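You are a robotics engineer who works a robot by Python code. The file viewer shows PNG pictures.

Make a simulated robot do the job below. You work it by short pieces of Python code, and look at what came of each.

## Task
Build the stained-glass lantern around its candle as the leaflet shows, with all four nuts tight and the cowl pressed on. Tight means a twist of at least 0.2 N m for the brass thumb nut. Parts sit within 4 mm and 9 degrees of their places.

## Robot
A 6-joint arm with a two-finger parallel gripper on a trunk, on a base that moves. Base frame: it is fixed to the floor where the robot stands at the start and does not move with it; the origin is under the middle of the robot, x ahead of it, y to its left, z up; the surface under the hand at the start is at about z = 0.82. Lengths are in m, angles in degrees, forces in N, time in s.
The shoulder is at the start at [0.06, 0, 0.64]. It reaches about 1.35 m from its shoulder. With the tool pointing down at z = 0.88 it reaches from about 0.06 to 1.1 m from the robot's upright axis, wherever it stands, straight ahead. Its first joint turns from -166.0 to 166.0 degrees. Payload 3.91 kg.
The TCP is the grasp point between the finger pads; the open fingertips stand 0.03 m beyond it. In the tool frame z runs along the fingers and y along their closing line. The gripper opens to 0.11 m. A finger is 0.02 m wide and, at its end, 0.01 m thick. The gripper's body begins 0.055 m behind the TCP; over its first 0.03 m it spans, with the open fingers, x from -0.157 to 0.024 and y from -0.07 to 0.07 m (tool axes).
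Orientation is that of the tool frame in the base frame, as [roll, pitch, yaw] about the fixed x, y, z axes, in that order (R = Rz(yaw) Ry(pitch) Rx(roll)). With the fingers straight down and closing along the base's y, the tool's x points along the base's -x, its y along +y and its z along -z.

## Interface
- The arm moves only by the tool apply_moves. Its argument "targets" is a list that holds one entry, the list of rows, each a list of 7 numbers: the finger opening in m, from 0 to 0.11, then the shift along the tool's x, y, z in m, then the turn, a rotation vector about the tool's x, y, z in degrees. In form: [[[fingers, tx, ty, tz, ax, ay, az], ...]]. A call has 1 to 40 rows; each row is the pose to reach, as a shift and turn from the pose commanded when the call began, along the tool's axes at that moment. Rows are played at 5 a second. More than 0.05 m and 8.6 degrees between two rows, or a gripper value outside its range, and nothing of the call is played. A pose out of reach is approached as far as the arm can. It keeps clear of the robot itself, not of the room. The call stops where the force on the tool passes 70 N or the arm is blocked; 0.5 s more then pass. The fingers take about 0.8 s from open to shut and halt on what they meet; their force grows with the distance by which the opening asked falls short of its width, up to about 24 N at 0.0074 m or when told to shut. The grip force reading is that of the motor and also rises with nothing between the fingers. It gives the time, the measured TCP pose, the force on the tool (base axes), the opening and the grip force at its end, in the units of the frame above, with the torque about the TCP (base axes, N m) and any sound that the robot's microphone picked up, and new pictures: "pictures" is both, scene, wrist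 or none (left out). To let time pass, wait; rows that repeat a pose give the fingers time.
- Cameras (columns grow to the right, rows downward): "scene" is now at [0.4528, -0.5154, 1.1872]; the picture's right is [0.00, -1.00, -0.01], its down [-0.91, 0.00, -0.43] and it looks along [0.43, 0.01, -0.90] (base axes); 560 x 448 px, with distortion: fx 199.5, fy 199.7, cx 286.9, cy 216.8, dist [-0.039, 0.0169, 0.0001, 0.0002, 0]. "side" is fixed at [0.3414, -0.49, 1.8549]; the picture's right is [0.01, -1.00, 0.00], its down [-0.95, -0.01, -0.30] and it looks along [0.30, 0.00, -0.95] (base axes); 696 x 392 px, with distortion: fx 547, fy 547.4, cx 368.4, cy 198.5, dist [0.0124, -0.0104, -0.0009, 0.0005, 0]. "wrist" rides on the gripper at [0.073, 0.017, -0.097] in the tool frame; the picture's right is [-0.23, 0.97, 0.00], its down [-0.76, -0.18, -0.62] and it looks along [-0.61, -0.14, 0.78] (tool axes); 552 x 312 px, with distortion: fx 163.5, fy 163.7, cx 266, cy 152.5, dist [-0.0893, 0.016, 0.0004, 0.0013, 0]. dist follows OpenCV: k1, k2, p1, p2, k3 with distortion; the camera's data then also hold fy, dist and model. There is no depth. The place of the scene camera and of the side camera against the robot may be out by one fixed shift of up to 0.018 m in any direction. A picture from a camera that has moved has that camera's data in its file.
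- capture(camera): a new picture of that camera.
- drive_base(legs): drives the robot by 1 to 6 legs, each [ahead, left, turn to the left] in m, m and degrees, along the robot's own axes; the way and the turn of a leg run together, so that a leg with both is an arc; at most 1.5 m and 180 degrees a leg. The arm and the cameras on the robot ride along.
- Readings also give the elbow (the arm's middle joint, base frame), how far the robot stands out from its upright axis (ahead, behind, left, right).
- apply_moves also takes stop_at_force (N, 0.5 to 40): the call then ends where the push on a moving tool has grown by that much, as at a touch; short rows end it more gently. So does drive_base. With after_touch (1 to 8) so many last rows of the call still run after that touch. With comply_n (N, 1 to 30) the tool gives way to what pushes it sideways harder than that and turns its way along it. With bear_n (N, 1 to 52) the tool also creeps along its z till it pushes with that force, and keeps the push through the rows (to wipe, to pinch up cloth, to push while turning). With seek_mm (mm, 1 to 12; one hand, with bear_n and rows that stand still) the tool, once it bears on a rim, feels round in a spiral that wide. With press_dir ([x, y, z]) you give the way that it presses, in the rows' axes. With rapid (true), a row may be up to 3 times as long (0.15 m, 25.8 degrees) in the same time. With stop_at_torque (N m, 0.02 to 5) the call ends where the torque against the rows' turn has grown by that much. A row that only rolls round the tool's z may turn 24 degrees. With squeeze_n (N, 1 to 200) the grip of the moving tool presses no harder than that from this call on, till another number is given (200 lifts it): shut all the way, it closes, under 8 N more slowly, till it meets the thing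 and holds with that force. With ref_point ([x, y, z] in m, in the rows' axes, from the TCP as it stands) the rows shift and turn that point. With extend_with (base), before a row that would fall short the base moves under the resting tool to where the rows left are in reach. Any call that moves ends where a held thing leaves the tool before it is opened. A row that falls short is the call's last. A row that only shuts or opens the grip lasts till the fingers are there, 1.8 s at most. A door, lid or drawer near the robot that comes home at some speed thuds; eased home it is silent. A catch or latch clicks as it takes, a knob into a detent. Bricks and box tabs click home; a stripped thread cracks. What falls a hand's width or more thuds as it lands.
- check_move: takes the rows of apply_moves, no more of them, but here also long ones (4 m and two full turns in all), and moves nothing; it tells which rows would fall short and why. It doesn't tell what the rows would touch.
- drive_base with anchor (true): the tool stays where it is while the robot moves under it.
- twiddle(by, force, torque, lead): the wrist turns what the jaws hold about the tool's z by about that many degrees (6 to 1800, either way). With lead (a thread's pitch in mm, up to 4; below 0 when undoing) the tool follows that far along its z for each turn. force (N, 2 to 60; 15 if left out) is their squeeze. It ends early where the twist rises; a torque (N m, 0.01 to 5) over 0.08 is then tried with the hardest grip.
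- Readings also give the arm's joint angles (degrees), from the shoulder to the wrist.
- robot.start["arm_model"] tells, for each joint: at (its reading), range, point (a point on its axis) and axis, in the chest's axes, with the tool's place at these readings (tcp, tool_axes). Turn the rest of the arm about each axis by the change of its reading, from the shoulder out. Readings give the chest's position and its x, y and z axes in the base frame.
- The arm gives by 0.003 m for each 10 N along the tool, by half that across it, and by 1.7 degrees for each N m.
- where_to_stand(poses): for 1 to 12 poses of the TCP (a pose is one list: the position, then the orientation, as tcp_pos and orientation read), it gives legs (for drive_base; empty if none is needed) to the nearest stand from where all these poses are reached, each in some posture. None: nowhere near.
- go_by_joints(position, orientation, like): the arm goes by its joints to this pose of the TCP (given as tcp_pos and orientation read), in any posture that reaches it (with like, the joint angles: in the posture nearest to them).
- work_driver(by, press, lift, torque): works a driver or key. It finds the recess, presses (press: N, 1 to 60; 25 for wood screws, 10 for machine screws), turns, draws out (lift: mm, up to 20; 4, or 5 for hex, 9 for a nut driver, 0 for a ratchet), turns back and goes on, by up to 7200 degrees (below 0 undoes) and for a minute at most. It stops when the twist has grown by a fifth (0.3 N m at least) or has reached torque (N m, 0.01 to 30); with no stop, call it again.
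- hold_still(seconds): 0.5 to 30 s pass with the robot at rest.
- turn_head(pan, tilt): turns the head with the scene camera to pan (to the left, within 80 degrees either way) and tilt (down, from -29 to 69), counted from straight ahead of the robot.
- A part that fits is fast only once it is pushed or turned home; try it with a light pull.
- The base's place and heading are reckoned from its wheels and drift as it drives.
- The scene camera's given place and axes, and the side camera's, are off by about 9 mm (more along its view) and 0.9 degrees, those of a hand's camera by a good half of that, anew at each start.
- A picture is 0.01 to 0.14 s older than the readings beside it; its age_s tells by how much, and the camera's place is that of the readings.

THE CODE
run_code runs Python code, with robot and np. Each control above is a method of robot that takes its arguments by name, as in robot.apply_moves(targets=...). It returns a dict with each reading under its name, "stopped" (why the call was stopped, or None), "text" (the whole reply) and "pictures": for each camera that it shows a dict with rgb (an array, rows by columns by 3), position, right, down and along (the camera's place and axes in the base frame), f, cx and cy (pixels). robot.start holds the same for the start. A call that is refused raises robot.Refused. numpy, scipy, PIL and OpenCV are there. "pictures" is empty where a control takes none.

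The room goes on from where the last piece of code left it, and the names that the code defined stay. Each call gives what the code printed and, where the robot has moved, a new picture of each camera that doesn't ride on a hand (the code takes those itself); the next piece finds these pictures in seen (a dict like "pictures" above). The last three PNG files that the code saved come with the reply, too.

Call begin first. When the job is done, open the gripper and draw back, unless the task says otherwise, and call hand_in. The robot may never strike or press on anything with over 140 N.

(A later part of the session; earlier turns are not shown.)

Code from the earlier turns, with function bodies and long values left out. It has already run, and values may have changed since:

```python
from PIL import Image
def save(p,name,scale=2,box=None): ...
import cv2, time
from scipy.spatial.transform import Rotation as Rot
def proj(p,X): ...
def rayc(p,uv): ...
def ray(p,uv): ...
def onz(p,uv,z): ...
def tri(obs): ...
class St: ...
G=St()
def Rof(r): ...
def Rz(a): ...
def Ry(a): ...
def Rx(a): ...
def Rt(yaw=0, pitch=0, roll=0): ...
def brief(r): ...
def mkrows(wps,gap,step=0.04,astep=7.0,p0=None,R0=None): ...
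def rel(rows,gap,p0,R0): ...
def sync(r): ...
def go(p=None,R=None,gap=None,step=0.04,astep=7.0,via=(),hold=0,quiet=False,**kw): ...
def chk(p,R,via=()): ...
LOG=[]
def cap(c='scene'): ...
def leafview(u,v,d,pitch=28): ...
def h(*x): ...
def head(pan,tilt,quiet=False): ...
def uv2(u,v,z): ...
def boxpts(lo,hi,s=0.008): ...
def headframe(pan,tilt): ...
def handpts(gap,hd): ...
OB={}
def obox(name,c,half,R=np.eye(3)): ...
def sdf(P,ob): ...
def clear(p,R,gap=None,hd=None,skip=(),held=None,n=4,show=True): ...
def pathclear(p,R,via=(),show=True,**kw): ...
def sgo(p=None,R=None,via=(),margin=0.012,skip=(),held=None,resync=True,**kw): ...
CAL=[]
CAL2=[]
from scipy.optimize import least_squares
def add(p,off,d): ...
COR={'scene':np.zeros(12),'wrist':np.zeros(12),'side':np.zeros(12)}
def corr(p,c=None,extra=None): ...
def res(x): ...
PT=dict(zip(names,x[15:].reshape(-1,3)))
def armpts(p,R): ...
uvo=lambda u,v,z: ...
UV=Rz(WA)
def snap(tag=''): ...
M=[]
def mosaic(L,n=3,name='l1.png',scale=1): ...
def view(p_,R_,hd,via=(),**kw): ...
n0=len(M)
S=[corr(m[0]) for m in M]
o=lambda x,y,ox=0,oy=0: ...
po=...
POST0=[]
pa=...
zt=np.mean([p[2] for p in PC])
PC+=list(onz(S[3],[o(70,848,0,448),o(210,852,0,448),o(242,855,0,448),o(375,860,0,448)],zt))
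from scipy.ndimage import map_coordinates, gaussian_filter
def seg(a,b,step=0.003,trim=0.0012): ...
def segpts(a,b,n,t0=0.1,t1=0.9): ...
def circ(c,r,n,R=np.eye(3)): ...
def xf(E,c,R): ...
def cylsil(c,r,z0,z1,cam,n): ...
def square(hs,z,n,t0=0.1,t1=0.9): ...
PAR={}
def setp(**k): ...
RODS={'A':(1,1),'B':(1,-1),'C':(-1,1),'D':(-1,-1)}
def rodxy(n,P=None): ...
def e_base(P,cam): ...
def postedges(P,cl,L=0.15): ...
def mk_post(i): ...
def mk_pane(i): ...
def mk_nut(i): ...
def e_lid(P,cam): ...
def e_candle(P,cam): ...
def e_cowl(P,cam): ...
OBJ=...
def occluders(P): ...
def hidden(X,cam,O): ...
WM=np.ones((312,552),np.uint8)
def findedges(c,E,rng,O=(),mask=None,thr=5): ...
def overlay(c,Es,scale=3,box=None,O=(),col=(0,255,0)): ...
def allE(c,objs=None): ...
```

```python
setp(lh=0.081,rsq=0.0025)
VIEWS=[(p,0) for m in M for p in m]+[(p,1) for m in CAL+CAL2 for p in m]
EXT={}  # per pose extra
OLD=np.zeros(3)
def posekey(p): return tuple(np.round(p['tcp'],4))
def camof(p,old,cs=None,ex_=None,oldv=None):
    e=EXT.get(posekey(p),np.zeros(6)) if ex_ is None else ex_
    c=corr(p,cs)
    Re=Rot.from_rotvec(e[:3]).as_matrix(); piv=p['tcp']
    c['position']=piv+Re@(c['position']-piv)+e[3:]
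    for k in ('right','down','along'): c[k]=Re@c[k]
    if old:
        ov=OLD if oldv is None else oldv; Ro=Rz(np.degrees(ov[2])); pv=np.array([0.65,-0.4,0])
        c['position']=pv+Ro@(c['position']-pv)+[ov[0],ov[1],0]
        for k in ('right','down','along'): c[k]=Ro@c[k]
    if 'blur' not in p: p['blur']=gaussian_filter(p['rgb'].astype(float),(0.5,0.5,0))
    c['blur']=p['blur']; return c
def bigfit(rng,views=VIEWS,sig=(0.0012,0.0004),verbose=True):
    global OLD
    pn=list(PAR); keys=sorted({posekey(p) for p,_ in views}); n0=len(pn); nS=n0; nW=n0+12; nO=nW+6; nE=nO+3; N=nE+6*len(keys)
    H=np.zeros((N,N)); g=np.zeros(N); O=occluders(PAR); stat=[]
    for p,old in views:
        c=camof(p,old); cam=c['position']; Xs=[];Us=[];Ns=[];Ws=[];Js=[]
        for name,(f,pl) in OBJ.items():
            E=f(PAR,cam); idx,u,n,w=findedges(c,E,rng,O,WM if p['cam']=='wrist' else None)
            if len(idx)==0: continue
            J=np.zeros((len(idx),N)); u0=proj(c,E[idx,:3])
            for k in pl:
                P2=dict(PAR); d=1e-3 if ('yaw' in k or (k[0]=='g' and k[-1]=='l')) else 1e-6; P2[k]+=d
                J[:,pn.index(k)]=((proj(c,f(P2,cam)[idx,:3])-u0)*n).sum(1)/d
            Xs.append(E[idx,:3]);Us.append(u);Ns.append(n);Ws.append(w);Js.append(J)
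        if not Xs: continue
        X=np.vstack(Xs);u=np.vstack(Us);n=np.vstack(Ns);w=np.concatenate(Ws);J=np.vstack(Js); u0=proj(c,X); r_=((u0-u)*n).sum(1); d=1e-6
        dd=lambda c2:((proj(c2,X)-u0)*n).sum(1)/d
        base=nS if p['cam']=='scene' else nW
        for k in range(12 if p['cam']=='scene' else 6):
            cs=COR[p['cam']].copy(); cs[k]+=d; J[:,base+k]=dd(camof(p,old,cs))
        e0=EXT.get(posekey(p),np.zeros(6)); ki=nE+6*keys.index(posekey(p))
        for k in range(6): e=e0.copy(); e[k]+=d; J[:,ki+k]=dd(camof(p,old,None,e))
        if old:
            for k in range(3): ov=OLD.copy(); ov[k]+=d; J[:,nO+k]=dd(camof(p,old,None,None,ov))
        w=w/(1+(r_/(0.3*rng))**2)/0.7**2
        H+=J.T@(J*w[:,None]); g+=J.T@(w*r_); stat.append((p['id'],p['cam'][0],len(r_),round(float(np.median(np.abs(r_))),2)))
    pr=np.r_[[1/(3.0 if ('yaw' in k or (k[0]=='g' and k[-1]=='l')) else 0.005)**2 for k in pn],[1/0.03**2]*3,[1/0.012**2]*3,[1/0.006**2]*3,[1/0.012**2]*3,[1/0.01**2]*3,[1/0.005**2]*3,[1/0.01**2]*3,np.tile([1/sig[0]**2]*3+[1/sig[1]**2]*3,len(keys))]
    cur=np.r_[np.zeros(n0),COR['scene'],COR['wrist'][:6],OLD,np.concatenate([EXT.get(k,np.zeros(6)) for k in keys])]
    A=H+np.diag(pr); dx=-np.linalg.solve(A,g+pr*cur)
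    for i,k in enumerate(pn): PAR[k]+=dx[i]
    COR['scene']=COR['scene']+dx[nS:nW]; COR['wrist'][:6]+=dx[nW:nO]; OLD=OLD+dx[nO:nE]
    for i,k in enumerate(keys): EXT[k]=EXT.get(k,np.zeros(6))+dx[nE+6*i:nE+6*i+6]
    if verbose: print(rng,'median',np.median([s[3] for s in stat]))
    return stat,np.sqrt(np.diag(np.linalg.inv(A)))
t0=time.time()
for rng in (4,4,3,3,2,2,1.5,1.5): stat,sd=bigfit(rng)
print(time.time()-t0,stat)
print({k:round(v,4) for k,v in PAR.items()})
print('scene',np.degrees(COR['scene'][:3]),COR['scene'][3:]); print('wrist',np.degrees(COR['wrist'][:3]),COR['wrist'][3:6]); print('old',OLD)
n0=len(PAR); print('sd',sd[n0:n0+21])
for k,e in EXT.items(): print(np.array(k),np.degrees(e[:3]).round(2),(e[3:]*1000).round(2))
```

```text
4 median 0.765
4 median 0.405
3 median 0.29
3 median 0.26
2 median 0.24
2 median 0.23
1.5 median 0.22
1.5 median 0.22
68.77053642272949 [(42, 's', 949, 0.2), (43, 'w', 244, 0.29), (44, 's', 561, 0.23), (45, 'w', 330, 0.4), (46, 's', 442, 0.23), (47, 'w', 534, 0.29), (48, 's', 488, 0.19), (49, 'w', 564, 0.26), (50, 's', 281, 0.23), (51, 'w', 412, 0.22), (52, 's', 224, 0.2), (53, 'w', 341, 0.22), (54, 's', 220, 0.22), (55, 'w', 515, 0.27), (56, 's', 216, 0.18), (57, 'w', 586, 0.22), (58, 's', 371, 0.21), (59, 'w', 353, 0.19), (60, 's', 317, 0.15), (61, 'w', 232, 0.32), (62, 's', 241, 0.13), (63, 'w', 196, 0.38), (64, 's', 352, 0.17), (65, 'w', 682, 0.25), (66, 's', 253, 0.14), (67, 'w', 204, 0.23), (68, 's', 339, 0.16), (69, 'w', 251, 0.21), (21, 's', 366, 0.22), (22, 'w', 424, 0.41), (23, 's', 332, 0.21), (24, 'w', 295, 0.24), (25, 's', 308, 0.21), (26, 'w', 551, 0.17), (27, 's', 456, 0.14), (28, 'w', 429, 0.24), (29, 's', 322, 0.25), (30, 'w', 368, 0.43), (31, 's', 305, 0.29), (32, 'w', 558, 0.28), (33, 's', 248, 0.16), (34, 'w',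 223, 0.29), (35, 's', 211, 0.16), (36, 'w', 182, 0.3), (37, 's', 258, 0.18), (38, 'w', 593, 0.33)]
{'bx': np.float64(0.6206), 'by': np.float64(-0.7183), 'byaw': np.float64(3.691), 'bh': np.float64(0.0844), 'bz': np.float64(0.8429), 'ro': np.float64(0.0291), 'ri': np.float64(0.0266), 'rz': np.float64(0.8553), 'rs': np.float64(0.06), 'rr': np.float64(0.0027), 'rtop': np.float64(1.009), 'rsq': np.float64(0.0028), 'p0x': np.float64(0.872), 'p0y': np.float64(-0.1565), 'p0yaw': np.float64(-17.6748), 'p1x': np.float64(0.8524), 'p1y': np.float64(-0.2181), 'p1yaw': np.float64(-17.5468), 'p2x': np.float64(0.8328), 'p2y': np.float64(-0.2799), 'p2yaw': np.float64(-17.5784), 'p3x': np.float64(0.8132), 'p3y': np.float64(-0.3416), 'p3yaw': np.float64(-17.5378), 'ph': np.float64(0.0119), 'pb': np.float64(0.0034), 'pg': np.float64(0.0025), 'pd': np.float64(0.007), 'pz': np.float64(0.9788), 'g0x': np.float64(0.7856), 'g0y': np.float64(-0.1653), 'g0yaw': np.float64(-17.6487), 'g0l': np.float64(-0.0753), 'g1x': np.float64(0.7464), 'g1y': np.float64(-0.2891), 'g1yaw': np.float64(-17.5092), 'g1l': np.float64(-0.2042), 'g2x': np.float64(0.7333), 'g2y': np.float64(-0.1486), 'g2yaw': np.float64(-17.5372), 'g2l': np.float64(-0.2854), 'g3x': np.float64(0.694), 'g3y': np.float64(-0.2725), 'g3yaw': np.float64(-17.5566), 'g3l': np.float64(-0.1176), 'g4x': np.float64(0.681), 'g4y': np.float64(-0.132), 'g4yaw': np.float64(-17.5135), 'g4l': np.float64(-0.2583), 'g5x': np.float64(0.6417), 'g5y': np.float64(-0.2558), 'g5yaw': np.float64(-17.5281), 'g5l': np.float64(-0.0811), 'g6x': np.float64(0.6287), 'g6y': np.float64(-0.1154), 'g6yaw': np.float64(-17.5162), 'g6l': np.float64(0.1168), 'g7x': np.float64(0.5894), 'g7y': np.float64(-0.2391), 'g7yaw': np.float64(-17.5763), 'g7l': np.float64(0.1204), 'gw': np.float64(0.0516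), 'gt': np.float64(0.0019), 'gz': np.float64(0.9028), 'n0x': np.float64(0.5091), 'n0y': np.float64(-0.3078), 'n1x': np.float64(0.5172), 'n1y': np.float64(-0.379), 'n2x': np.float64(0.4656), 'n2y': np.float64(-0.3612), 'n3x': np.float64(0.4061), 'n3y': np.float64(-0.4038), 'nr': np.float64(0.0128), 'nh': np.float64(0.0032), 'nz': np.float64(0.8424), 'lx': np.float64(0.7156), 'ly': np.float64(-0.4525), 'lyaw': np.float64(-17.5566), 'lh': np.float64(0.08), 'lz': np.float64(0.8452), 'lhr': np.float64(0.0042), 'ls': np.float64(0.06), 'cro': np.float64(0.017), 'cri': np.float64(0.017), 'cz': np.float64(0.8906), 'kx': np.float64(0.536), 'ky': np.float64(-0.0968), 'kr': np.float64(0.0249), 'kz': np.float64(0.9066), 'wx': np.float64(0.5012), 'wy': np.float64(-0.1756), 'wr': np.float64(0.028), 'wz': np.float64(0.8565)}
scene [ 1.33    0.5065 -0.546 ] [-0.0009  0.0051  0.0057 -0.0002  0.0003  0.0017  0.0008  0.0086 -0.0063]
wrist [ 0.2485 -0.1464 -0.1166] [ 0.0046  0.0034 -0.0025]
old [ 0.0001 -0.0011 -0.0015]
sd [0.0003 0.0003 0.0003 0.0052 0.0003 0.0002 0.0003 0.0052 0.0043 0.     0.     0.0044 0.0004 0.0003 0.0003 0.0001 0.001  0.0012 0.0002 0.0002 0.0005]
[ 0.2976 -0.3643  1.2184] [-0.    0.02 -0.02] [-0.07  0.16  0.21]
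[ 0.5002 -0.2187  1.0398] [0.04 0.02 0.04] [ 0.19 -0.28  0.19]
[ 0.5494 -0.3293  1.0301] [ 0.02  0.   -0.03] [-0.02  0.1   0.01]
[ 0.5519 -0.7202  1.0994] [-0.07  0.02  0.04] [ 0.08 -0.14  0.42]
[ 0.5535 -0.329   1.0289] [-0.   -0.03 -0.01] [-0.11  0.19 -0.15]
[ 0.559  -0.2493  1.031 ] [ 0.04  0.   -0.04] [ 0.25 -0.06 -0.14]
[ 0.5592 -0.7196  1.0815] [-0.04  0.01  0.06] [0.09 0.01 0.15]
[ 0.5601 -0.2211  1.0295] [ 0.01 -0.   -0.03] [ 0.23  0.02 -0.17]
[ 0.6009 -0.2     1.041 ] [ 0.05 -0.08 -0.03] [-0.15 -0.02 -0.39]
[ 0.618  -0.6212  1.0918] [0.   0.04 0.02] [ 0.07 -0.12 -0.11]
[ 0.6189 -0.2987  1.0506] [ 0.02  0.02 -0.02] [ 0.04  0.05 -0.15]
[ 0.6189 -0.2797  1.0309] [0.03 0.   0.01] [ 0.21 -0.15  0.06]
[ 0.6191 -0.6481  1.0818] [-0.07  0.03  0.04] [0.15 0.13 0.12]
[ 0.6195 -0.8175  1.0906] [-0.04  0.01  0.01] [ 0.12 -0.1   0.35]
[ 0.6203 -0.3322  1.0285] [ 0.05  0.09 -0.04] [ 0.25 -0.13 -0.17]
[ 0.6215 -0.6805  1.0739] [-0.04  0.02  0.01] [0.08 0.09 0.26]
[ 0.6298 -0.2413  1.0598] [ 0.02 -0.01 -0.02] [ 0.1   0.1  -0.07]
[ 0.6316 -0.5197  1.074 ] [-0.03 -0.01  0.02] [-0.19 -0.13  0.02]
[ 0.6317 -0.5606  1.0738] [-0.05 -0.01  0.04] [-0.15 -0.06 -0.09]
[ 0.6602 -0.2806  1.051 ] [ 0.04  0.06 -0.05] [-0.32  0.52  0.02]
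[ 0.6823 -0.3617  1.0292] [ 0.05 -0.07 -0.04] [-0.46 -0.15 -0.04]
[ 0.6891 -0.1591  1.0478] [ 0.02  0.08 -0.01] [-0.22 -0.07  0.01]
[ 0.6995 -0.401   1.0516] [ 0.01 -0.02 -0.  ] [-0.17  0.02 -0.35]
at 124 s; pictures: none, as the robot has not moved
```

```python
for i in range(4): obox('post%d'%i,[PAR['p%dx'%i],PAR['p%dy'%i],0.902],[0.012,0.012,0.077],Rz(-17.55))
OB.pop('panes')
for i in range(8): obox('pane%d'%i,[PAR['g%dx'%i],PAR['g%dy'%i],0.865],[0.002,0.052,0.038],Rz(-17.55))
for n_ in 'ABCD': obox('rod'+n_,[*rodxy(n_),0.915],[0.003,0.003,0.099],Rz(3.7))
obox('base',[PAR['bx'],PAR['by'],0.832],[0.085,0.085,0.011],Rz(3.7))
obox('candle',[PAR['kx'],PAR['ky'],0.87],[0.025,0.025,0.045]); obox('cowl',[PAR['wx'],PAR['wy'],0.855],[0.028,0.028,0.03])
obox('lid',[PAR['lx'],PAR['ly'],0.835],[0.08,0.08,0.011],Rz(-17.55)); obox('chim',[PAR['lx'],PAR['ly'],0.865],[0.02,0.02,0.027],Rz(-17.55))
obox('easelback',uv2(0.52,-0.59,0.9),[0.1,0.17,0.08],UV)
def settle(p=None,R=None,tol=0.0003,atol=0.15,n=4,quiet=False,**kw):
    p=G.p.copy() if p is None else np.asarray(p,float); R=G.R.copy() if R is None else R
    for i in range(n):
        sync(G.last); e=p-G.p; ea=np.degrees(Rot.from_matrix(G.R.T@R).magnitude())
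        if np.abs(e).max()<tol and ea<atol: break
        r=go(p,R,hold=3,quiet=True,**kw)
        if r['stopped']: break
    sync(G.last)
    if not quiet: print('settled',i,(G.p-p)*1000,'ang',np.degrees(Rot.from_matrix(G.R@R.T).as_rotvec()).round(2))
    return G.last
sgo((0.6,-0.38,1.08),Rt(40),quiet=True)
head(-80,0)
sgo((0.585,-0.365,0.875),Rt(72),gap=0.0,via=[((0.585,-0.365,1.05),Rt(72))],hold=3)
settle((0.585,-0.365,0.875),Rt(72))
wf=cap('wrist')
r=go(G.p+[0,0,-0.03],step=0.002,stop_at_force=2.5)
r=robot.hold_still(seconds=0.5); brief(r); G.last=r
save(cap('wrist'),'l1.png',2)
sync(r); go(G.p+[0,0,0.03],hold=2)
```

```text
[-80.1, 0.0] cam in tool [-0.1091 -0.1193 -0.1087] along [ 0.0006 -0.985   0.1724] right [ 0.0016 -0.1725 -0.985 ] None [0.2, -0.1, -0.4]
t 132.0 tcp [ 0.5845 -0.3629  0.8749] ori [-179.8, 0.2, -108.2] F [0.1, 0.2, -0.9] M [0.03, 0.02, 0.0] gap 0.0 gf 18.1 stop None
   > mean force: [0.25, -0.18, -1.13]
   > joints allow a turn about the tool's z of: [240.0, -90.0]
settled 3 [ 0.5  0.2 -2. ] ang [-0.03 -0.1   0.1 ]
t 138.6 tcp [ 0.5854 -0.3651  0.8568] ori [-179.9, -0.1, -107.9] F [-0.8, -1.3, 2.2] M [-0.02, 0.03, 0.03] gap 0.0 gf 17.7 stop stopped in row 12: the force on the tool changed by as much as was asked; the commanded pose now lies on the row's line, as far along as the tool got
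   > joints allow a turn about the tool's z of: [240.0, -90.0]
   > stopped in row 12: the force on the tool changed by as much as was asked; the commanded pose now lies on the row's line, as far along as the tool got
t 139.1 tcp [ 0.5853 -0.3648  0.8568] ori [-179.9, -0.1, -107.9] F [0.2, -0.5, 0.8] M [-0.02, 0.0, 0.02] gap 0.0 gf 17.7 stop None
   > mean force: [0.13, -0.85, 0.65]
t 140.1 tcp [ 0.5859 -0.3672  0.8865] ori [-179.9, 0.0, -107.9] F [-0.1, 0.2, 0.4] M [0.01, 0.0, 0.03] gap 0.0 gf 18.1 stop None
   > mean force: [-0.04, -0.16, 0.59]
   > joints allow a turn about the tool's z of: [240.0, -90.0]
at 140 s; pictures: scene, side, l1.png
```

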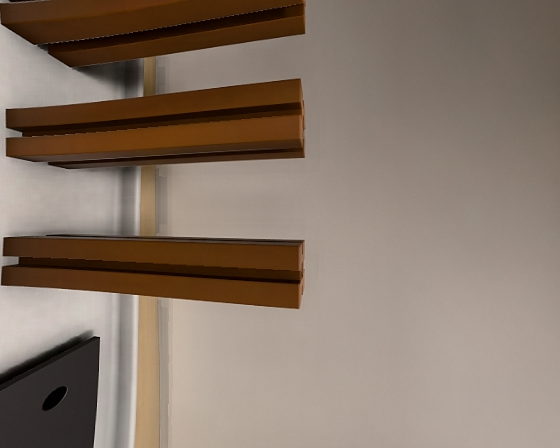

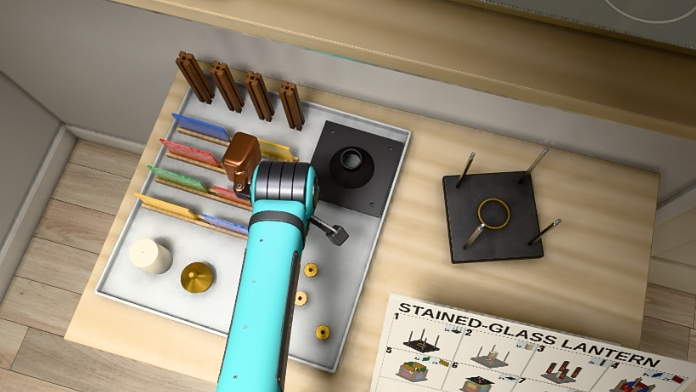

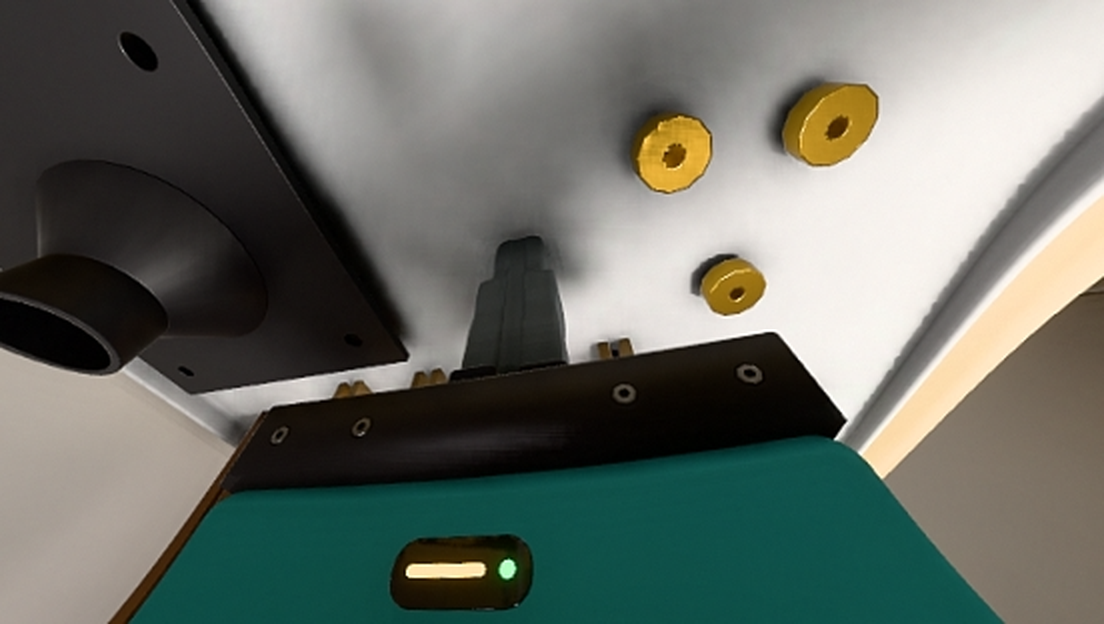

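```python
sgo((0.6,-0.40,1.08),Rt(72),quiet=True)
sgo((0.62,-0.56,1.08),Rt(3.7),hold=3)
def raw(d,hold=2,rv=(0,0,0),**kw):
    R=Rof(G.last); row=[G.gap]+list(map(float,R.T@np.asarray(d,float)))+list(map(float,R.T@np.asarray(rv,float)))
    r=robot.apply_moves(targets=[[row]*(1+hold)],**kw); G.last=r; return r
p0=np.array(G.last['tcp_pos'])
for ax in range(3):
    cum=0; out=[]
    for s_ in [1]*6+[-1]*9+[1]*3:
        d=np.zeros(3); d[ax]=s_*0.0005; cum+=s_*0.5; r=raw(d)
        out.append([cum,*((np.array(r['tcp_pos'])-p0)*1000),r['clock']])
    print('axis',ax); print(np.array(out).round(1).T)
```

```text
t 144.8 tcp [ 0.6188 -0.5616  1.0808] ori [179.8, 0.1, -176.4] F [-0.3, -0.2, -0.5] M [-0.01, -0.01, 0.01] gap 0.0 gf 17.8 stop None
   > mean force: [-0.2, -0.19, -0.04]
   > joints allow a turn about the tool's z of: [190.0, -140.0]
axis 0
[[  0.5   1.    1.5   2.    2.5   3.    2.5   2.    1.5   1.    0.5   0.   -0.5  -1.   -1.5  -1.   -0.5   0. ]
 [  2.1   2.2   2.2   1.5   4.3   4.2   4.2   4.5   3.9   2.6   2.3   2.2   0.7   0.7   0.1  -0.4   0.5   0.5]
 [  2.9   2.9   2.9   2.3   2.6   3.    3.    2.7   2.4   2.5   2.    2.    1.7   1.7   1.6   3.1   2.6   2.6]
 [ -1.   -1.   -1.   -0.1   0.3   0.    0.   -0.3  -2.4  -0.1  -0.7  -0.7  -0.5  -0.5  -1.1   0.1   0.1   0.1]
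 [145.6 146.2 146.9 147.6 148.4 149.1 149.8 150.5 151.2 151.9 152.6 153.3 154.  154.7 155.4 156.1 156.8 157.5]]
axis 1
[[  0.5   1.    1.5   2.    2.5   3.    2.5   2.    1.5   1.    0.5   0.   -0.5  -1.   -1.5  -1.   -0.5   0. ]
 [  1.4   1.    1.2   1.1   1.1   0.1   2.2   2.3   2.1   1.5   2.4   0.8   2.1   2.3   2.    0.6   0.6   2.2]
 [  3.1   3.3   4.    3.9   4.4   6.4   5.2   5.2   5.9   4.4   3.3   2.4   3.3   2.2   1.2   1.9   2.3   3.4]
 [  0.4   0.   -1.   -1.   -1.2  -0.6  -0.5  -0.5  -0.9  -1.4  -1.8  -0.8  -2.   -0.2  -1.1  -0.5  -0.7  -1.3]
 [158.3 159.  159.7 160.4 161.1 161.8 162.5 163.2 163.9 164.6 165.3 166.  166.7 167.4 168.1 168.8 169.5 170.2]]
axis 2
[[  0.5   1.    1.5   2.    2.5   3.    2.5   2.    1.5   1.    0.5   0.   -0.5  -1.   -1.5  -1.   -0.5   0. ]
 [  2.5   2.5   1.5   1.6   1.6   1.1   2.5   2.5   2.5   2.3   1.3   1.2   2.9   0.7   0.7   0.7   2.6   2.6]
 [  2.6   2.6   1.1   1.7   1.7   2.2   3.6   3.6   3.6   2.7   2.1   1.9   3.    3.4   3.8   3.8   2.    1.9]
 [  0.5   0.5   1.5   1.8   1.8   3.1   2.2   2.1   2.1   0.5   1.6   1.2  -1.   -1.3  -1.5  -1.5   0.6   0.6]
 [170.9 171.6 172.3 173.  173.7 174.5 175.2 175.9 176.6 177.3 178.1 178.8 179.5 180.2 180.9 181.6 182.4 183.1]]
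at 183 s; pictures: scene, side
```

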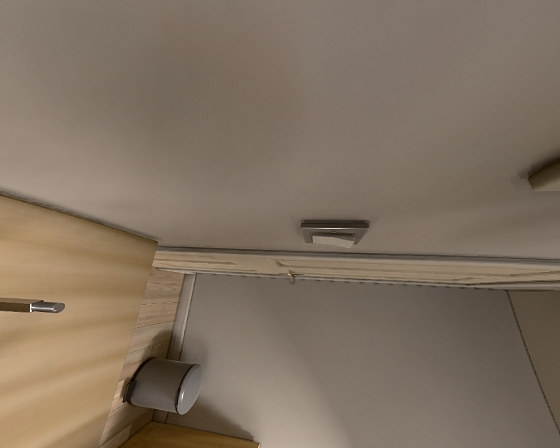

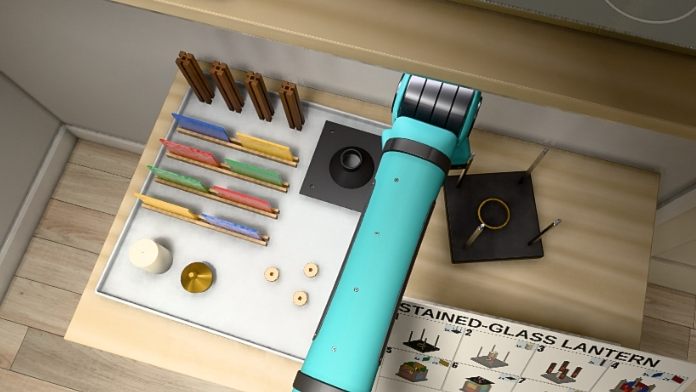

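```python
offs=np.array([p['R'].T@(p['position']-p['tcp']) for p in LOG if p['cam']=='wrist'])
print(offs.mean(0),offs.std(0)*1000); print((offs[-12:]-offs.mean(0))*1000)
head(0,0,quiet=True)
sgo((0.62,-0.61,1.075),Rt(-87),hold=3,quiet=True)
def fitcam(p,objs,rngs=(3,2,1.5),O=()):
    c0=camof(p,0,ex_=np.zeros(6)); e=np.zeros(6)
    for rng in rngs:
        c=camof(p,0,ex_=e); E=np.vstack([OBJ[k][0](PAR,c['position']) for k in objs]); idx,u,n,w=findedges(c,E,rng,O,WM if p['cam']=='wrist' else None); X=E[idx,:3]
        f=lambda e_: np.r_[np.sqrt(w)*((proj(camof(p,0,ex_=e_),X)-u)*n).sum(1),e_[:3]/0.002*0.4,e_[3:]/0.002*0.4]
        e=least_squares(f,e,loss='cauchy',f_scale=0.4,x_scale=1e-3).x
    return e
p0=None
for k in range(8):
    r=raw([0.0002*(-1)**k,0,0]); q=cap('scene'); e=fitcam(q,['base','lid'])
    if p0 is None: p0=q['tcp'].copy(); c0=q['position'].copy()
    print('read',((q['tcp']-p0)*1000).round(1),'cam',((q['position']-c0)*1000).round(1),'image corr',(e[3:]*1000).round(2),np.degrees(e[:3]).round(2),r['orientation'],r['joint angles'])
```

```text
[ 0.0727  0.0172 -0.0975] [0.9631 0.8591 0.7434]
[[-0.6586  1.1623 -0.482 ]
 [-0.6174 -1.2538 -0.1512]
 [-1.4338  0.4588  0.5887]
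 [-1.0054  1.0021 -0.3746]
 [-1.4206  0.1501  0.3371]
 [ 0.019   0.7673 -0.0685]
 [ 0.3711  0.7002 -0.8048]
 [ 0.1502  0.9965  0.8234]
 [-0.1973  0.0127  1.8713]
 [-0.6696  0.8559 -0.0749]
 [-1.5212 -1.1578 -0.1455]
 [ 0.4145 -0.5719 -0.019 ]]
read [0. 0. 0.] cam [0. 0. 0.] image corr [0.35 0.02 0.07] [-0.04  0.09  0.02] [179.9, 0.0, 93.0] [9.7, 5.7, 0.0, 83.1, 0.2, 90.9, 62.7]
read [-1.2 -1.6  0.1] cam [-0.9 -0.7 -0.3] image corr [0.49 0.06 0.06] [-0.02  0.12  0.02] [179.9, -0.1, 93.0] [9.7, 5.7, 0.0, 83.2, 0.2, 90.9, 62.6]
read [-1.1 -1.2 -0.1] cam [-0.8 -0.2 -0.6] image corr [ 0.34 -0.02  0.18] [-0.05  0.09  0.03] [179.9, 0.0, 93.0] [9.7, 5.7, 0.0, 83.3, 0.2, 90.8, 62.7]
read [-1.1 -1.2 -0.1] cam [-0.8 -0.3 -0.5] image corr [0.35 0.08 0.1 ] [-0.05  0.1   0.02] [179.9, 0.0, 93.0] [9.7, 5.7, 0.0, 83.3, 0.2, 90.8, 62.7]
read [-1.1 -1.2 -0.1] cam [-0.8 -0.3 -0.5] image corr [0.35 0.08 0.09] [-0.05  0.1   0.02] [179.9, 0.0, 93.0] [9.7, 5.7, 0.0, 83.3, 0.2, 90.8, 62.7]
read [-1.1 -1.2 -0.1] cam [-0.8 -0.3 -0.5] image corr [0.33 0.07 0.09] [-0.05  0.09  0.03] [179.9, 0.0, 93.0] [9.7, 5.7, 0.0, 83.3, 0.2, 90.8, 62.7]
read [-1.1 -1.2 -0.1] cam [-0.7 -0.3 -0.5] image corr [0.24 0.08 0.1 ] [-0.05  0.09  0.03] [179.9, 0.0, 93.0] [9.7, 5.7, 0.0, 83.3, 0.2, 90.8, 62.7]
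read [-1.5 -0.9  0. ] cam [-0.9  0.   0.2] image corr [ 0.35 -0.05  0.12] [-0.03  0.1   0.02] [179.9, 0.0, 93.0] [9.7, 5.7, 0.0, 83.2, 0.2, 90.9, 62.7]
at 194 s; pictures: scene, side
```

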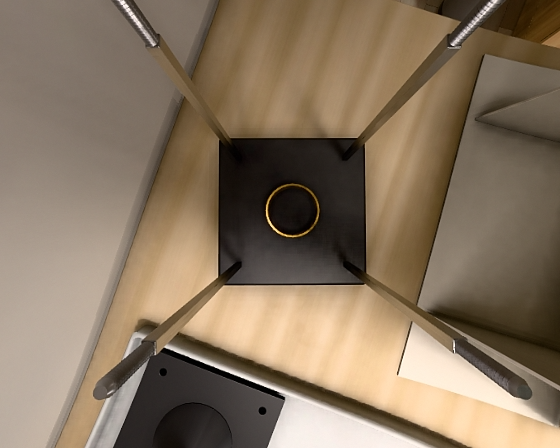

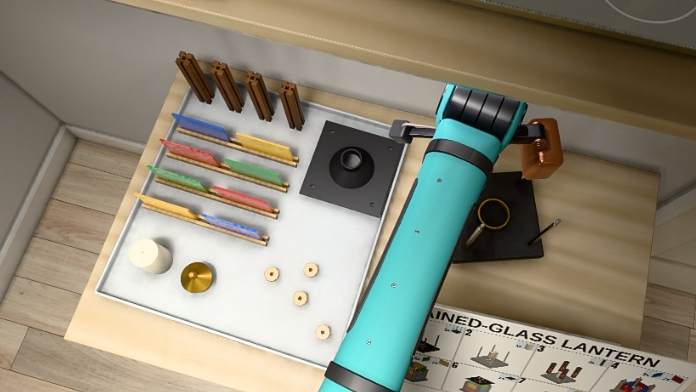

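```python
def axes(p):
    A=np.stack([p['right'],p['down'],p['along']],1); U,_,Vt=np.linalg.svd(A); return U@Vt
WS=[p for p in LOG if p['cam']=='wrist']
# more samples for the mount offset
sgo((0.62,-0.50,1.08),Rt(-30),quiet=True)
for k in range(24):
    raw([0.004*np.cos(k*2.1),0.004*np.sin(k*2.1),0.003*(-1)**k],hold=3); G.last=robot.hold_still(seconds=0.5); WS.append(cap('wrist'))
RCW=Rot.from_matrix([p['R'].T@axes(p) for p in WS]).mean().as_matrix()
print('rot scatter',np.std([np.degrees(Rot.from_matrix(RCW.T@p['R'].T@axes(p)).as_rotvec()) for p in WS],0))
offs=np.array([RCW@axes(p).T@(p['position']-p['tcp']) for p in WS]); OCW=np.median(offs,0)*0.5+offs.mean(0)*0.5; print(len(WS),OCW,offs.mean(0),offs.std(0)*1000)
def posefrom(p):
    R=axes(p)@RCW.T; return p['position']-R@OCW,R
def pose():
    q=robot.capture(camera='wrist')['pictures']['wrist']; return posefrom(q)
def sync(r=None):
    if r is not None: G.last=r
    G.p,G.R=pose()
tp=[p for p in LOG if p['cam']=='wrist' and p['tcp'][2]<0.86][0]; print('touch',posefrom(tp)[0])
p0,_=pose()
for ax in range(3):
    cum=0; out=[]
    for s_ in [1]*5+[-1]*7+[1]*2:
        d=np.zeros(3); d[ax]=s_*0.0004; cum+=s_*0.4; r=raw(d)
        out.append([cum,*((pose()[0]-p0)*1000)])
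    print('axis',ax); print(np.array(out).round(1).T)
```

```text
rot scatter [0.0748 0.0674 0.0825]
52 [ 0.073   0.0175 -0.0975] [ 0.073   0.0176 -0.0975] [0.9307 0.9355 0.7606]
touch [ 0.5864 -0.365   0.8571]
axis 0
[[ 0.4  0.8  1.2  1.6  2.   1.6  1.2  0.8  0.4  0.  -0.4 -0.8 -0.4  0. ]
 [ 0.   0.   0.   1.1  3.1  0.6  1.5  1.5 -0.5 -0.6 -1.3 -1.3 -1.1 -1. ]
 [-0.   0.   0.   0.9 -0.4  0.1  0.8  0.8  0.5  0.6 -0.5 -0.6 -0.4 -0.2]
 [ 0.   0.   0.   2.2  1.  -0.1  1.5  1.5  1.6  1.6  2.   1.9  1.7  1.6]]
axis 1
[[ 0.4  0.8  1.2  1.6  2.   1.6  1.2  0.8  0.4  0.  -0.4 -0.8 -0.4  0. ]
 [-0.4 -0.4 -0.3 -0.2 -0.3  0.2 -1.  -1.  -0.5 -0.4 -0.4 -0.4 -0.4 -0.4]
 [ 2.1  2.1  2.3  2.3  2.1  2.   1.4  1.4  0.6  0.6  0.6  0.6  0.6  0.6]
 [ 0.6  0.6  0.5  0.4  1.2  0.7  1.1  1.1  2.6  2.6  2.6  2.6  2.6  2.6]]
axis 2
[[ 0.4  0.8  1.2  1.6  2.   1.6  1.2  0.8  0.4  0.  -0.4 -0.8 -0.4  0. ]
 [-1.  -0.5 -1.8 -1.4 -1.4 -1.4 -1.4  0.5  0.4 -0.5 -0.3  0.4 -0.4 -0.4]
 [ 0.5 -0.8 -0.1 -0.2 -0.2 -0.2 -0.2 -0.1 -0.1 -1.  -0.8  0.3  1.1  1.2]
 [ 1.5  3.5  1.9  1.7  1.7  1.7  1.7  2.3  2.2  0.7  0.5 -0.5  0.3  0.3]]
at 260 s; pictures: scene, side
```

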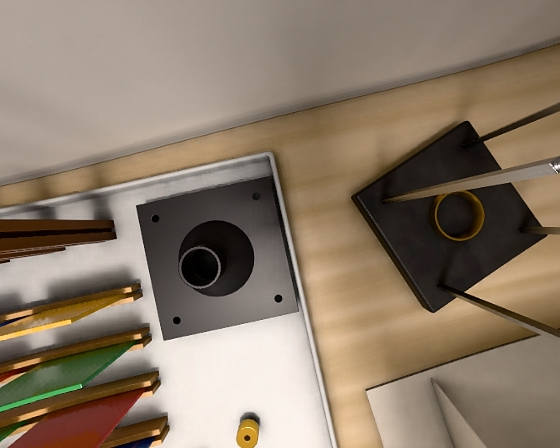

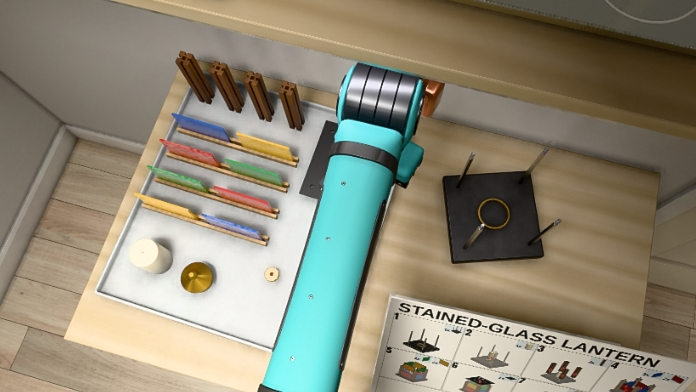

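```python
sgo((0.62,-0.61,1.075),Rt(-87),hold=3,quiet=True)
T=[]
for k in range(16):
    d=0.0004*(1 if k<8 else -1)
    r=raw([d,0,0]); q=cap('scene'); w=cap('wrist'); e=fitcam(q,['base','lid']); ew=fitcam(w,['base'])
    cs=camof(q,0,ex_=e); cw=camof(w,0,ex_=ew)
    T.append(np.r_[q['tcp'],q['position'],cs['position'],w['position'],cw['position']])
T=np.array(T); T=(T-T.mean(0))*1000
print('reading | scene given | scene image | wrist given | wrist image'); print(T.round(1))
```

```text
reading | scene given | scene image | wrist given | wrist image
[[-1.6  0.9  0.6 -1.1  0.4  0.5 -1.1  0.4  0.4 -0.5 -0.1 -0.9 -1.2  0.4  0.4]
 [-0.9 -0.  -0.  -1.1 -0.4  0.2 -1.2 -0.4  0.1 -0.2 -0.9  1.  -1.3 -0.5 -0. ]
 [-0.9 -0.  -0.  -1.1 -0.4  0.2 -1.3 -0.4  0.1 -0.2 -0.9  1.  -1.5 -0.4  0. ]
 [ 1.   0.3 -0.4 -0.3 -0.1 -0.1 -0.2  0.   0.1 -0.5  0.2 -0.1 -0.3 -0.2  0.6]
 [ 0.9  0.5 -0.6 -0.4  0.1 -0.3 -0.4  0.1 -0.3 -0.7  0.4 -0.3 -0.4  0.1  0.1]
 [ 1.2 -0.7  0.1  0.9 -0.1  0.2  0.8 -0.1  0.2  0.4  0.1  0.4  1.  -0.2  0.1]
 [ 1.4 -0.6  0.2  1.  -0.1  0.3  1.   0.   0.5  0.6  0.2  0.5  1.2 -0.  -0.1]
 [ 0.4  0.1  0.3  1.8  0.2  0.   1.8  0.3  0.   1.3  0.9  0.2  1.9  0.2  0.3]
 [ 0.4  0.1  0.3  1.8  0.2  0.   1.8  0.3  0.1  1.3  1.   0.2  1.9  0.2  0. ]
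 [ 0.9  0.3  0.7  0.7  0.4 -0.2  0.8  0.4 -0.1  0.4  0.7 -0.6  1.   0.5 -0.6]
 [ 0.9  0.4  0.7  0.7  0.4 -0.2  0.7  0.4 -0.1  0.4  0.7 -0.6  1.2  0.7 -0.6]
 [-0.8 -0.2 -0.  -0.1  0.   0.  -0.1  0.   0.2  0.1 -0.6  0.8 -0.3 -0.   0.6]
 [-0.8 -0.1 -0.1 -0.1  0.1 -0.1 -0.   0.1 -0.2  0.1 -0.5  0.7 -0.3  0.2  0.3]
 [-0.8 -0.1 -0.1 -0.1  0.1 -0.1 -0.1  0.1 -0.2  0.1 -0.5  0.7 -0.3  0.2  0.5]
 [-0.5 -0.5 -0.5 -1.1 -0.7 -0.3 -1.2 -0.8 -0.4 -1.4 -0.2 -1.1 -1.2 -0.6 -0.7]
 [-0.7 -0.3 -0.8 -1.3 -0.6 -0.6 -1.4 -0.5 -0.6 -1.6 -0.  -1.3 -1.5 -0.5 -1. ]]
at 274 s; pictures: scene, side
```

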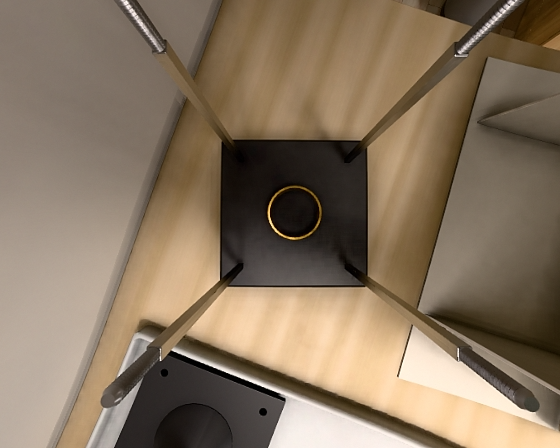

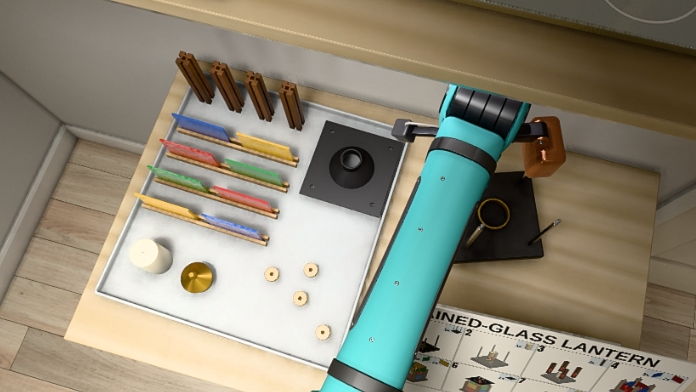

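```python
sgo((0.60,-0.36,1.08),Rt(-15),quiet=True)
KS=[]
for hd,yaw in [((80,0),-15),((80,15),60),((-80,15),120),((-80,-29),30),((0,-29),-60),((0,10),-110),((40,-15),0)]:
    head(*hd,quiet=True); sgo((0.60,-0.30,1.10),Rt(yaw),quiet=True)
    for k in range(5):
        raw([0.003*np.cos(k*2.1),0.003*np.sin(k*2.1),0.002*(-1)**k],hold=3); KS.append((cap('scene'),cap('wrist')))
pairs=[(LOG[i],LOG[i+1]) for i in range(len(LOG)-1) if LOG[i]['cam']=='scene' and LOG[i+1]['cam']=='wrist' and np.allclose(LOG[i]['tcp'],LOG[i+1]['tcp'])]
print(len(pairs))
def Rtool(R,w): return Rot.from_matrix([R,axes(w)@RCW.T]).mean().as_matrix()
A_=[];b_=[];b2=[]
for s_,w_ in pairs:
    R=Rtool(s_['R'],w_); A_.append(np.hstack([axes(s_),R,np.eye(3)])); b_.append(s_['position']-s_['tcp']); b2.append(s_['position']-w_['position'])
A_=np.vstack(A_); 
k1=np.linalg.lstsq(A_,np.concatenate(b_),rcond=None)[0]; k2=np.linalg.lstsq(A_,np.concatenate(b2),rcond=None)[0]
print(k1,(A_@k1-np.concatenate(b_)).std()); print(k2,(A_@k2-np.concatenate(b2)).std()); print('wrist offset',k1[3:6]-k2[3:6])
print('sd',np.sqrt(np.diag(np.linalg.inv(A_.T@A_)))*0.6)
```

```text
77
[ 0.     -0.0245  0.1209 -0.0856  0.     -0.1313 -0.0001 -0.0001 -0.0011] 0.0005489464442639426
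[-0.0001 -0.0252  0.1207 -0.158  -0.0171 -0.033  -0.0004 -0.0009 -0.0006] 0.0006213292090304785
wrist offset [ 0.0724  0.0171 -0.0983]
sd [0.1123 0.2736 0.1075 0.2795 0.1128 1.7219 0.0805 0.0766 1.7151]
at 339 s; pictures: scene, side
```

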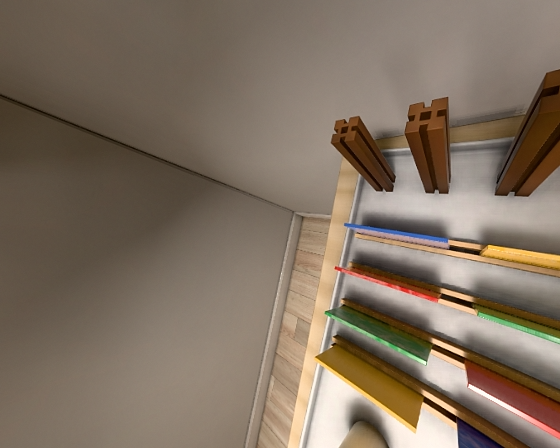

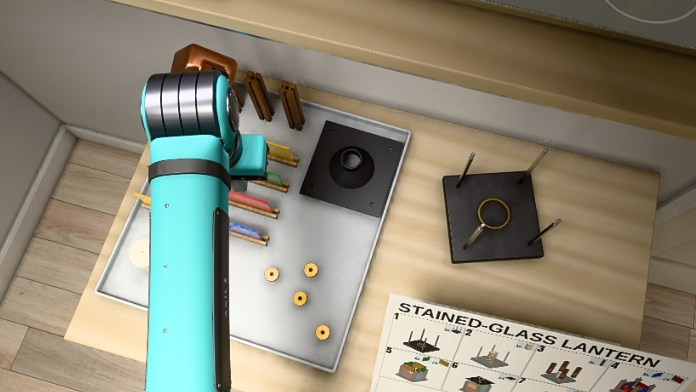

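```python
k1=np.linalg.lstsq(A_[:,:6],np.concatenate(b_),rcond=None)[0]; k2=np.linalg.lstsq(A_[:,:6],np.concatenate(b2),rcond=None)[0]
print(k1,k2,k1[3:]-k2[3:])
OCS=(k1[:3]+k2[:3])/2
pv1=np.mean([Rtool(s_['R'],w_).T@(s_['position']-axes(s_)@OCS-s_['tcp']) for s_,w_ in pairs],0)
pv2=np.mean([Rtool(s_['R'],w_).T@(s_['position']-axes(s_)@OCS-w_['position']) for s_,w_ in pairs],0)
PIVK=pv1; OCW=pv1-pv2; print(OCS,PIVK,OCW)
print('pan axis check',np.std([np.degrees(Rtool(s_['R'],w_)[:,0]@axes(s_)[:,0]) for s_,w_ in pairs]),np.mean([np.degrees(Rtool(s_['R'],w_)[:,0]@axes(s_)[:,0]) for s_,w_ in pairs]))
def toolpose(s_,w_,Rr):
    R=Rtool(Rr,w_); A=axes(s_); rgt=A[:,0]
    ax=np.cross(R[:,0],rgt); R=Rot.from_rotvec(-ax/np.linalg.norm(ax)*(R[:,0]@rgt)).as_matrix()@R
    return s_['position']-A@OCS-R@PIVK,R
def look():
    s_=cap('scene'); w_=cap('wrist'); p,R=toolpose(s_,w_,Rof(G.last))
    fixw(s_,w_,p,R); return s_,w_
def fixw(s_,w_,p,R):
    w_.setdefault('given',{k:w_[k].copy() for k in ('position','right','down','along')})
    A=R@RCW; w_.update(position=p+R@OCW,right=A[:,0],down=A[:,1],along=A[:,2])
    for q in (s_,w_): q['P']=p; q['RT']=R
def pose():
    s_=robot.capture(camera='scene')['pictures']['scene']; w_=robot.capture(camera='wrist')['pictures']['wrist']
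    return toolpose(s_,w_,Rof(G.last))
for s_,w_ in pairs:
    if 'given' not in w_: fixw(s_,w_,*toolpose(s_,w_,s_['R']))
EXT.clear()
V2=[(p,0) for m in M for p in m]+[(p,1) for m in CAL+CAL2 for p in m]
for rng in (2,1.5,1.5): stat,sd=bigfit(rng,V2,sig=(0.0008,0.00025))
print(stat)
print({k:round(float(v),4) for k,v in PAR.items()})
print('scene',np.degrees(COR['scene'][:3]),COR['scene'][3:]); print('wrist',np.degrees(COR['wrist'][:3]),COR['wrist'][3:6]); print('old',OLD)
def wtool(w_):
    c=corr(w_); R,p=w_['RT'],w_['P']
    c['position']=R.T@(c['position']-p)
    for k in ('right','down','along'): c[k]=R.T@c[k]
    return c
def fingerE(gap):
    E=[]
    for s in (1,-1):
        y=s*gap/2; E+=[segpts([0.01,y,0.03],[0.01,y,-0.03],13,0,1),segpts([-0.01,y,0.03],[-0.01,y,-0.03],13,0,1),segpts([-0.01,y,0.03],[0.01,y,0.03],5,0,1),segpts([0.01,y,0.03],[0.01,y+s*0.01,0.03],3,0,1)]
    return E
w_=M[5][1]; print(w_['P']); save(overlay(wtool(w_),fingerE(0.1104),6,(140,85,400,215)),'l1.png',1)
w_=KS[-1][1]; save(overlay(wtool(w_),fingerE(0.0),8,(200,100,330,200)),'l2.png',1)
```

```text
[ 0.     -0.0245  0.1209 -0.0856 -0.     -0.1302] [-0.     -0.025   0.1204 -0.1582 -0.0174 -0.0322] [ 0.0727  0.0174 -0.098 ]
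[ 0.     -0.0247  0.1207] [-0.0853 -0.     -0.13  ] [ 0.0731  0.0174 -0.0976]
pan axis check 0.03808063647586329 0.022534893880526617
2 median 0.27
1.5 median 0.21
1.5 median 0.20500000000000002
[(42, 's', 946, 0.2), (43, 'w', 244, 0.25), (44, 's', 561, 0.2), (45, 'w', 332, 0.21), (46, 's', 441, 0.21), (47, 'w', 529, 0.23), (48, 's', 488, 0.18), (49, 'w', 567, 0.23), (50, 's', 280, 0.23), (51, 'w', 410, 0.19), (52, 's', 224, 0.18), (53, 'w', 337, 0.23), (54, 's', 219, 0.23), (55, 'w', 517, 0.21), (56, 's', 216, 0.19), (57, 'w', 588, 0.24), (58, 's', 370, 0.19), (59, 'w', 357, 0.18), (60, 's', 316, 0.16), (61, 'w', 228, 0.21), (62, 's', 242, 0.13), (63, 'w', 195, 0.3), (64, 's', 353, 0.16), (65, 'w', 685, 0.23), (66, 's', 252, 0.15), (67, 'w', 204, 0.25), (68, 's', 340, 0.15), (69, 'w', 245, 0.18), (21, 's', 366, 0.2), (22, 'w', 429, 0.26), (23, 's', 334, 0.21), (24, 'w', 295, 0.23), (25, 's', 308, 0.19), (26, 'w', 547, 0.19), (27, 's', 456, 0.14), (28, 'w', 432, 0.21), (29, 's', 321, 0.19), (30, 'w', 371, 0.26), (31, 's', 306, 0.21), (32, 'w', 557, 0.2), (33, 's', 249, 0.17), (34, 'w', 219, 0.23), (35, 's', 210, 0.14), (36, 'w', 183, 0.29), (37, 's', 256, 0.16), (38, 'w', 596, 0.21)]
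{'bx': 0.6205, 'by': -0.7189, 'byaw': 3.6986, 'bh': 0.0843, 'bz': 0.8432, 'ro': 0.0292, 'ri': 0.0266, 'rz': 0.8553, 'rs': 0.06, 'rr': 0.0028, 'rtop': 1.009, 'rsq': 0.0028, 'p0x': 0.872, 'p0y': -0.1572, 'p0yaw': -17.5833, 'p1x': 0.8524, 'p1y': -0.219, 'p1yaw': -17.3977, 'p2x': 0.8329, 'p2y': -0.2808, 'p2yaw': -17.5396, 'p3x': 0.8133, 'p3y': -0.3427, 'p3yaw': -17.4824, 'ph': 0.012, 'pb': 0.0034, 'pg': 0.0025, 'pd': 0.007, 'pz': 0.9789, 'g0x': 0.7853, 'g0y': -0.1662, 'g0yaw': -17.6003, 'g0l': -0.0454, 'g1x': 0.7461, 'g1y': -0.2899, 'g1yaw': -17.4827, 'g1l': -0.2518, 'g2x': 0.733, 'g2y': -0.1496, 'g2yaw': -17.4833, 'g2l': -0.2746, 'g3x': 0.6938, 'g3y': -0.2734, 'g3yaw': -17.4814, 'g3l': -0.1592, 'g4x': 0.6806, 'g4y': -0.133, 'g4yaw': -17.4899, 'g4l': -0.2476, 'g5x': 0.6415, 'g5y': -0.2568, 'g5yaw': -17.5104, 'g5l': -0.0958, 'g6x': 0.6283, 'g6y': -0.1165, 'g6yaw': -17.477, 'g6l': -0.038, 'g7x': 0.5892, 'g7y': -0.2402, 'g7yaw': -17.5435, 'g7l': 0.1312, 'gw': 0.0516, 'gt': 0.0019, 'gz': 0.9029, 'n0x': 0.5092, 'n0y': -0.3088, 'n1x': 0.5172, 'n1y': -0.3799, 'n2x': 0.4656, 'n2y': -0.3622, 'n3x': 0.4062, 'n3y': -0.4046, 'nr': 0.0128, 'nh': 0.0032, 'nz': 0.8427, 'lx': 0.7155, 'ly': -0.4534, 'lyaw': -17.5713, 'lh': 0.0799, 'lz': 0.8455, 'lhr': 0.0042, 'ls': 0.06, 'cro': 0.017, 'cri': 0.017, 'cz': 0.8907, 'kx': 0.5358, 'ky': -0.098, 'kr': 0.0248, 'kz': 0.9068, 'wx': 0.5012, 'wy': -0.1768, 'wr': 0.0279, 'wz': 0.8568}
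scene [ 1.3375  0.5057 -0.5564] [-0.002   0.005   0.0053 -0.0002 -0.0008  0.0063  0.0008  0.0077 -0.002 ]
wrist [ 0.2311 -0.144  -0.0918] [ 0.0042  0.0035 -0.002 ]
old [ 0.     -0.0011 -0.0013]
[ 0.5593 -0.2498  1.0307]
at 339 s; pictures: l1.png, l2.png
```

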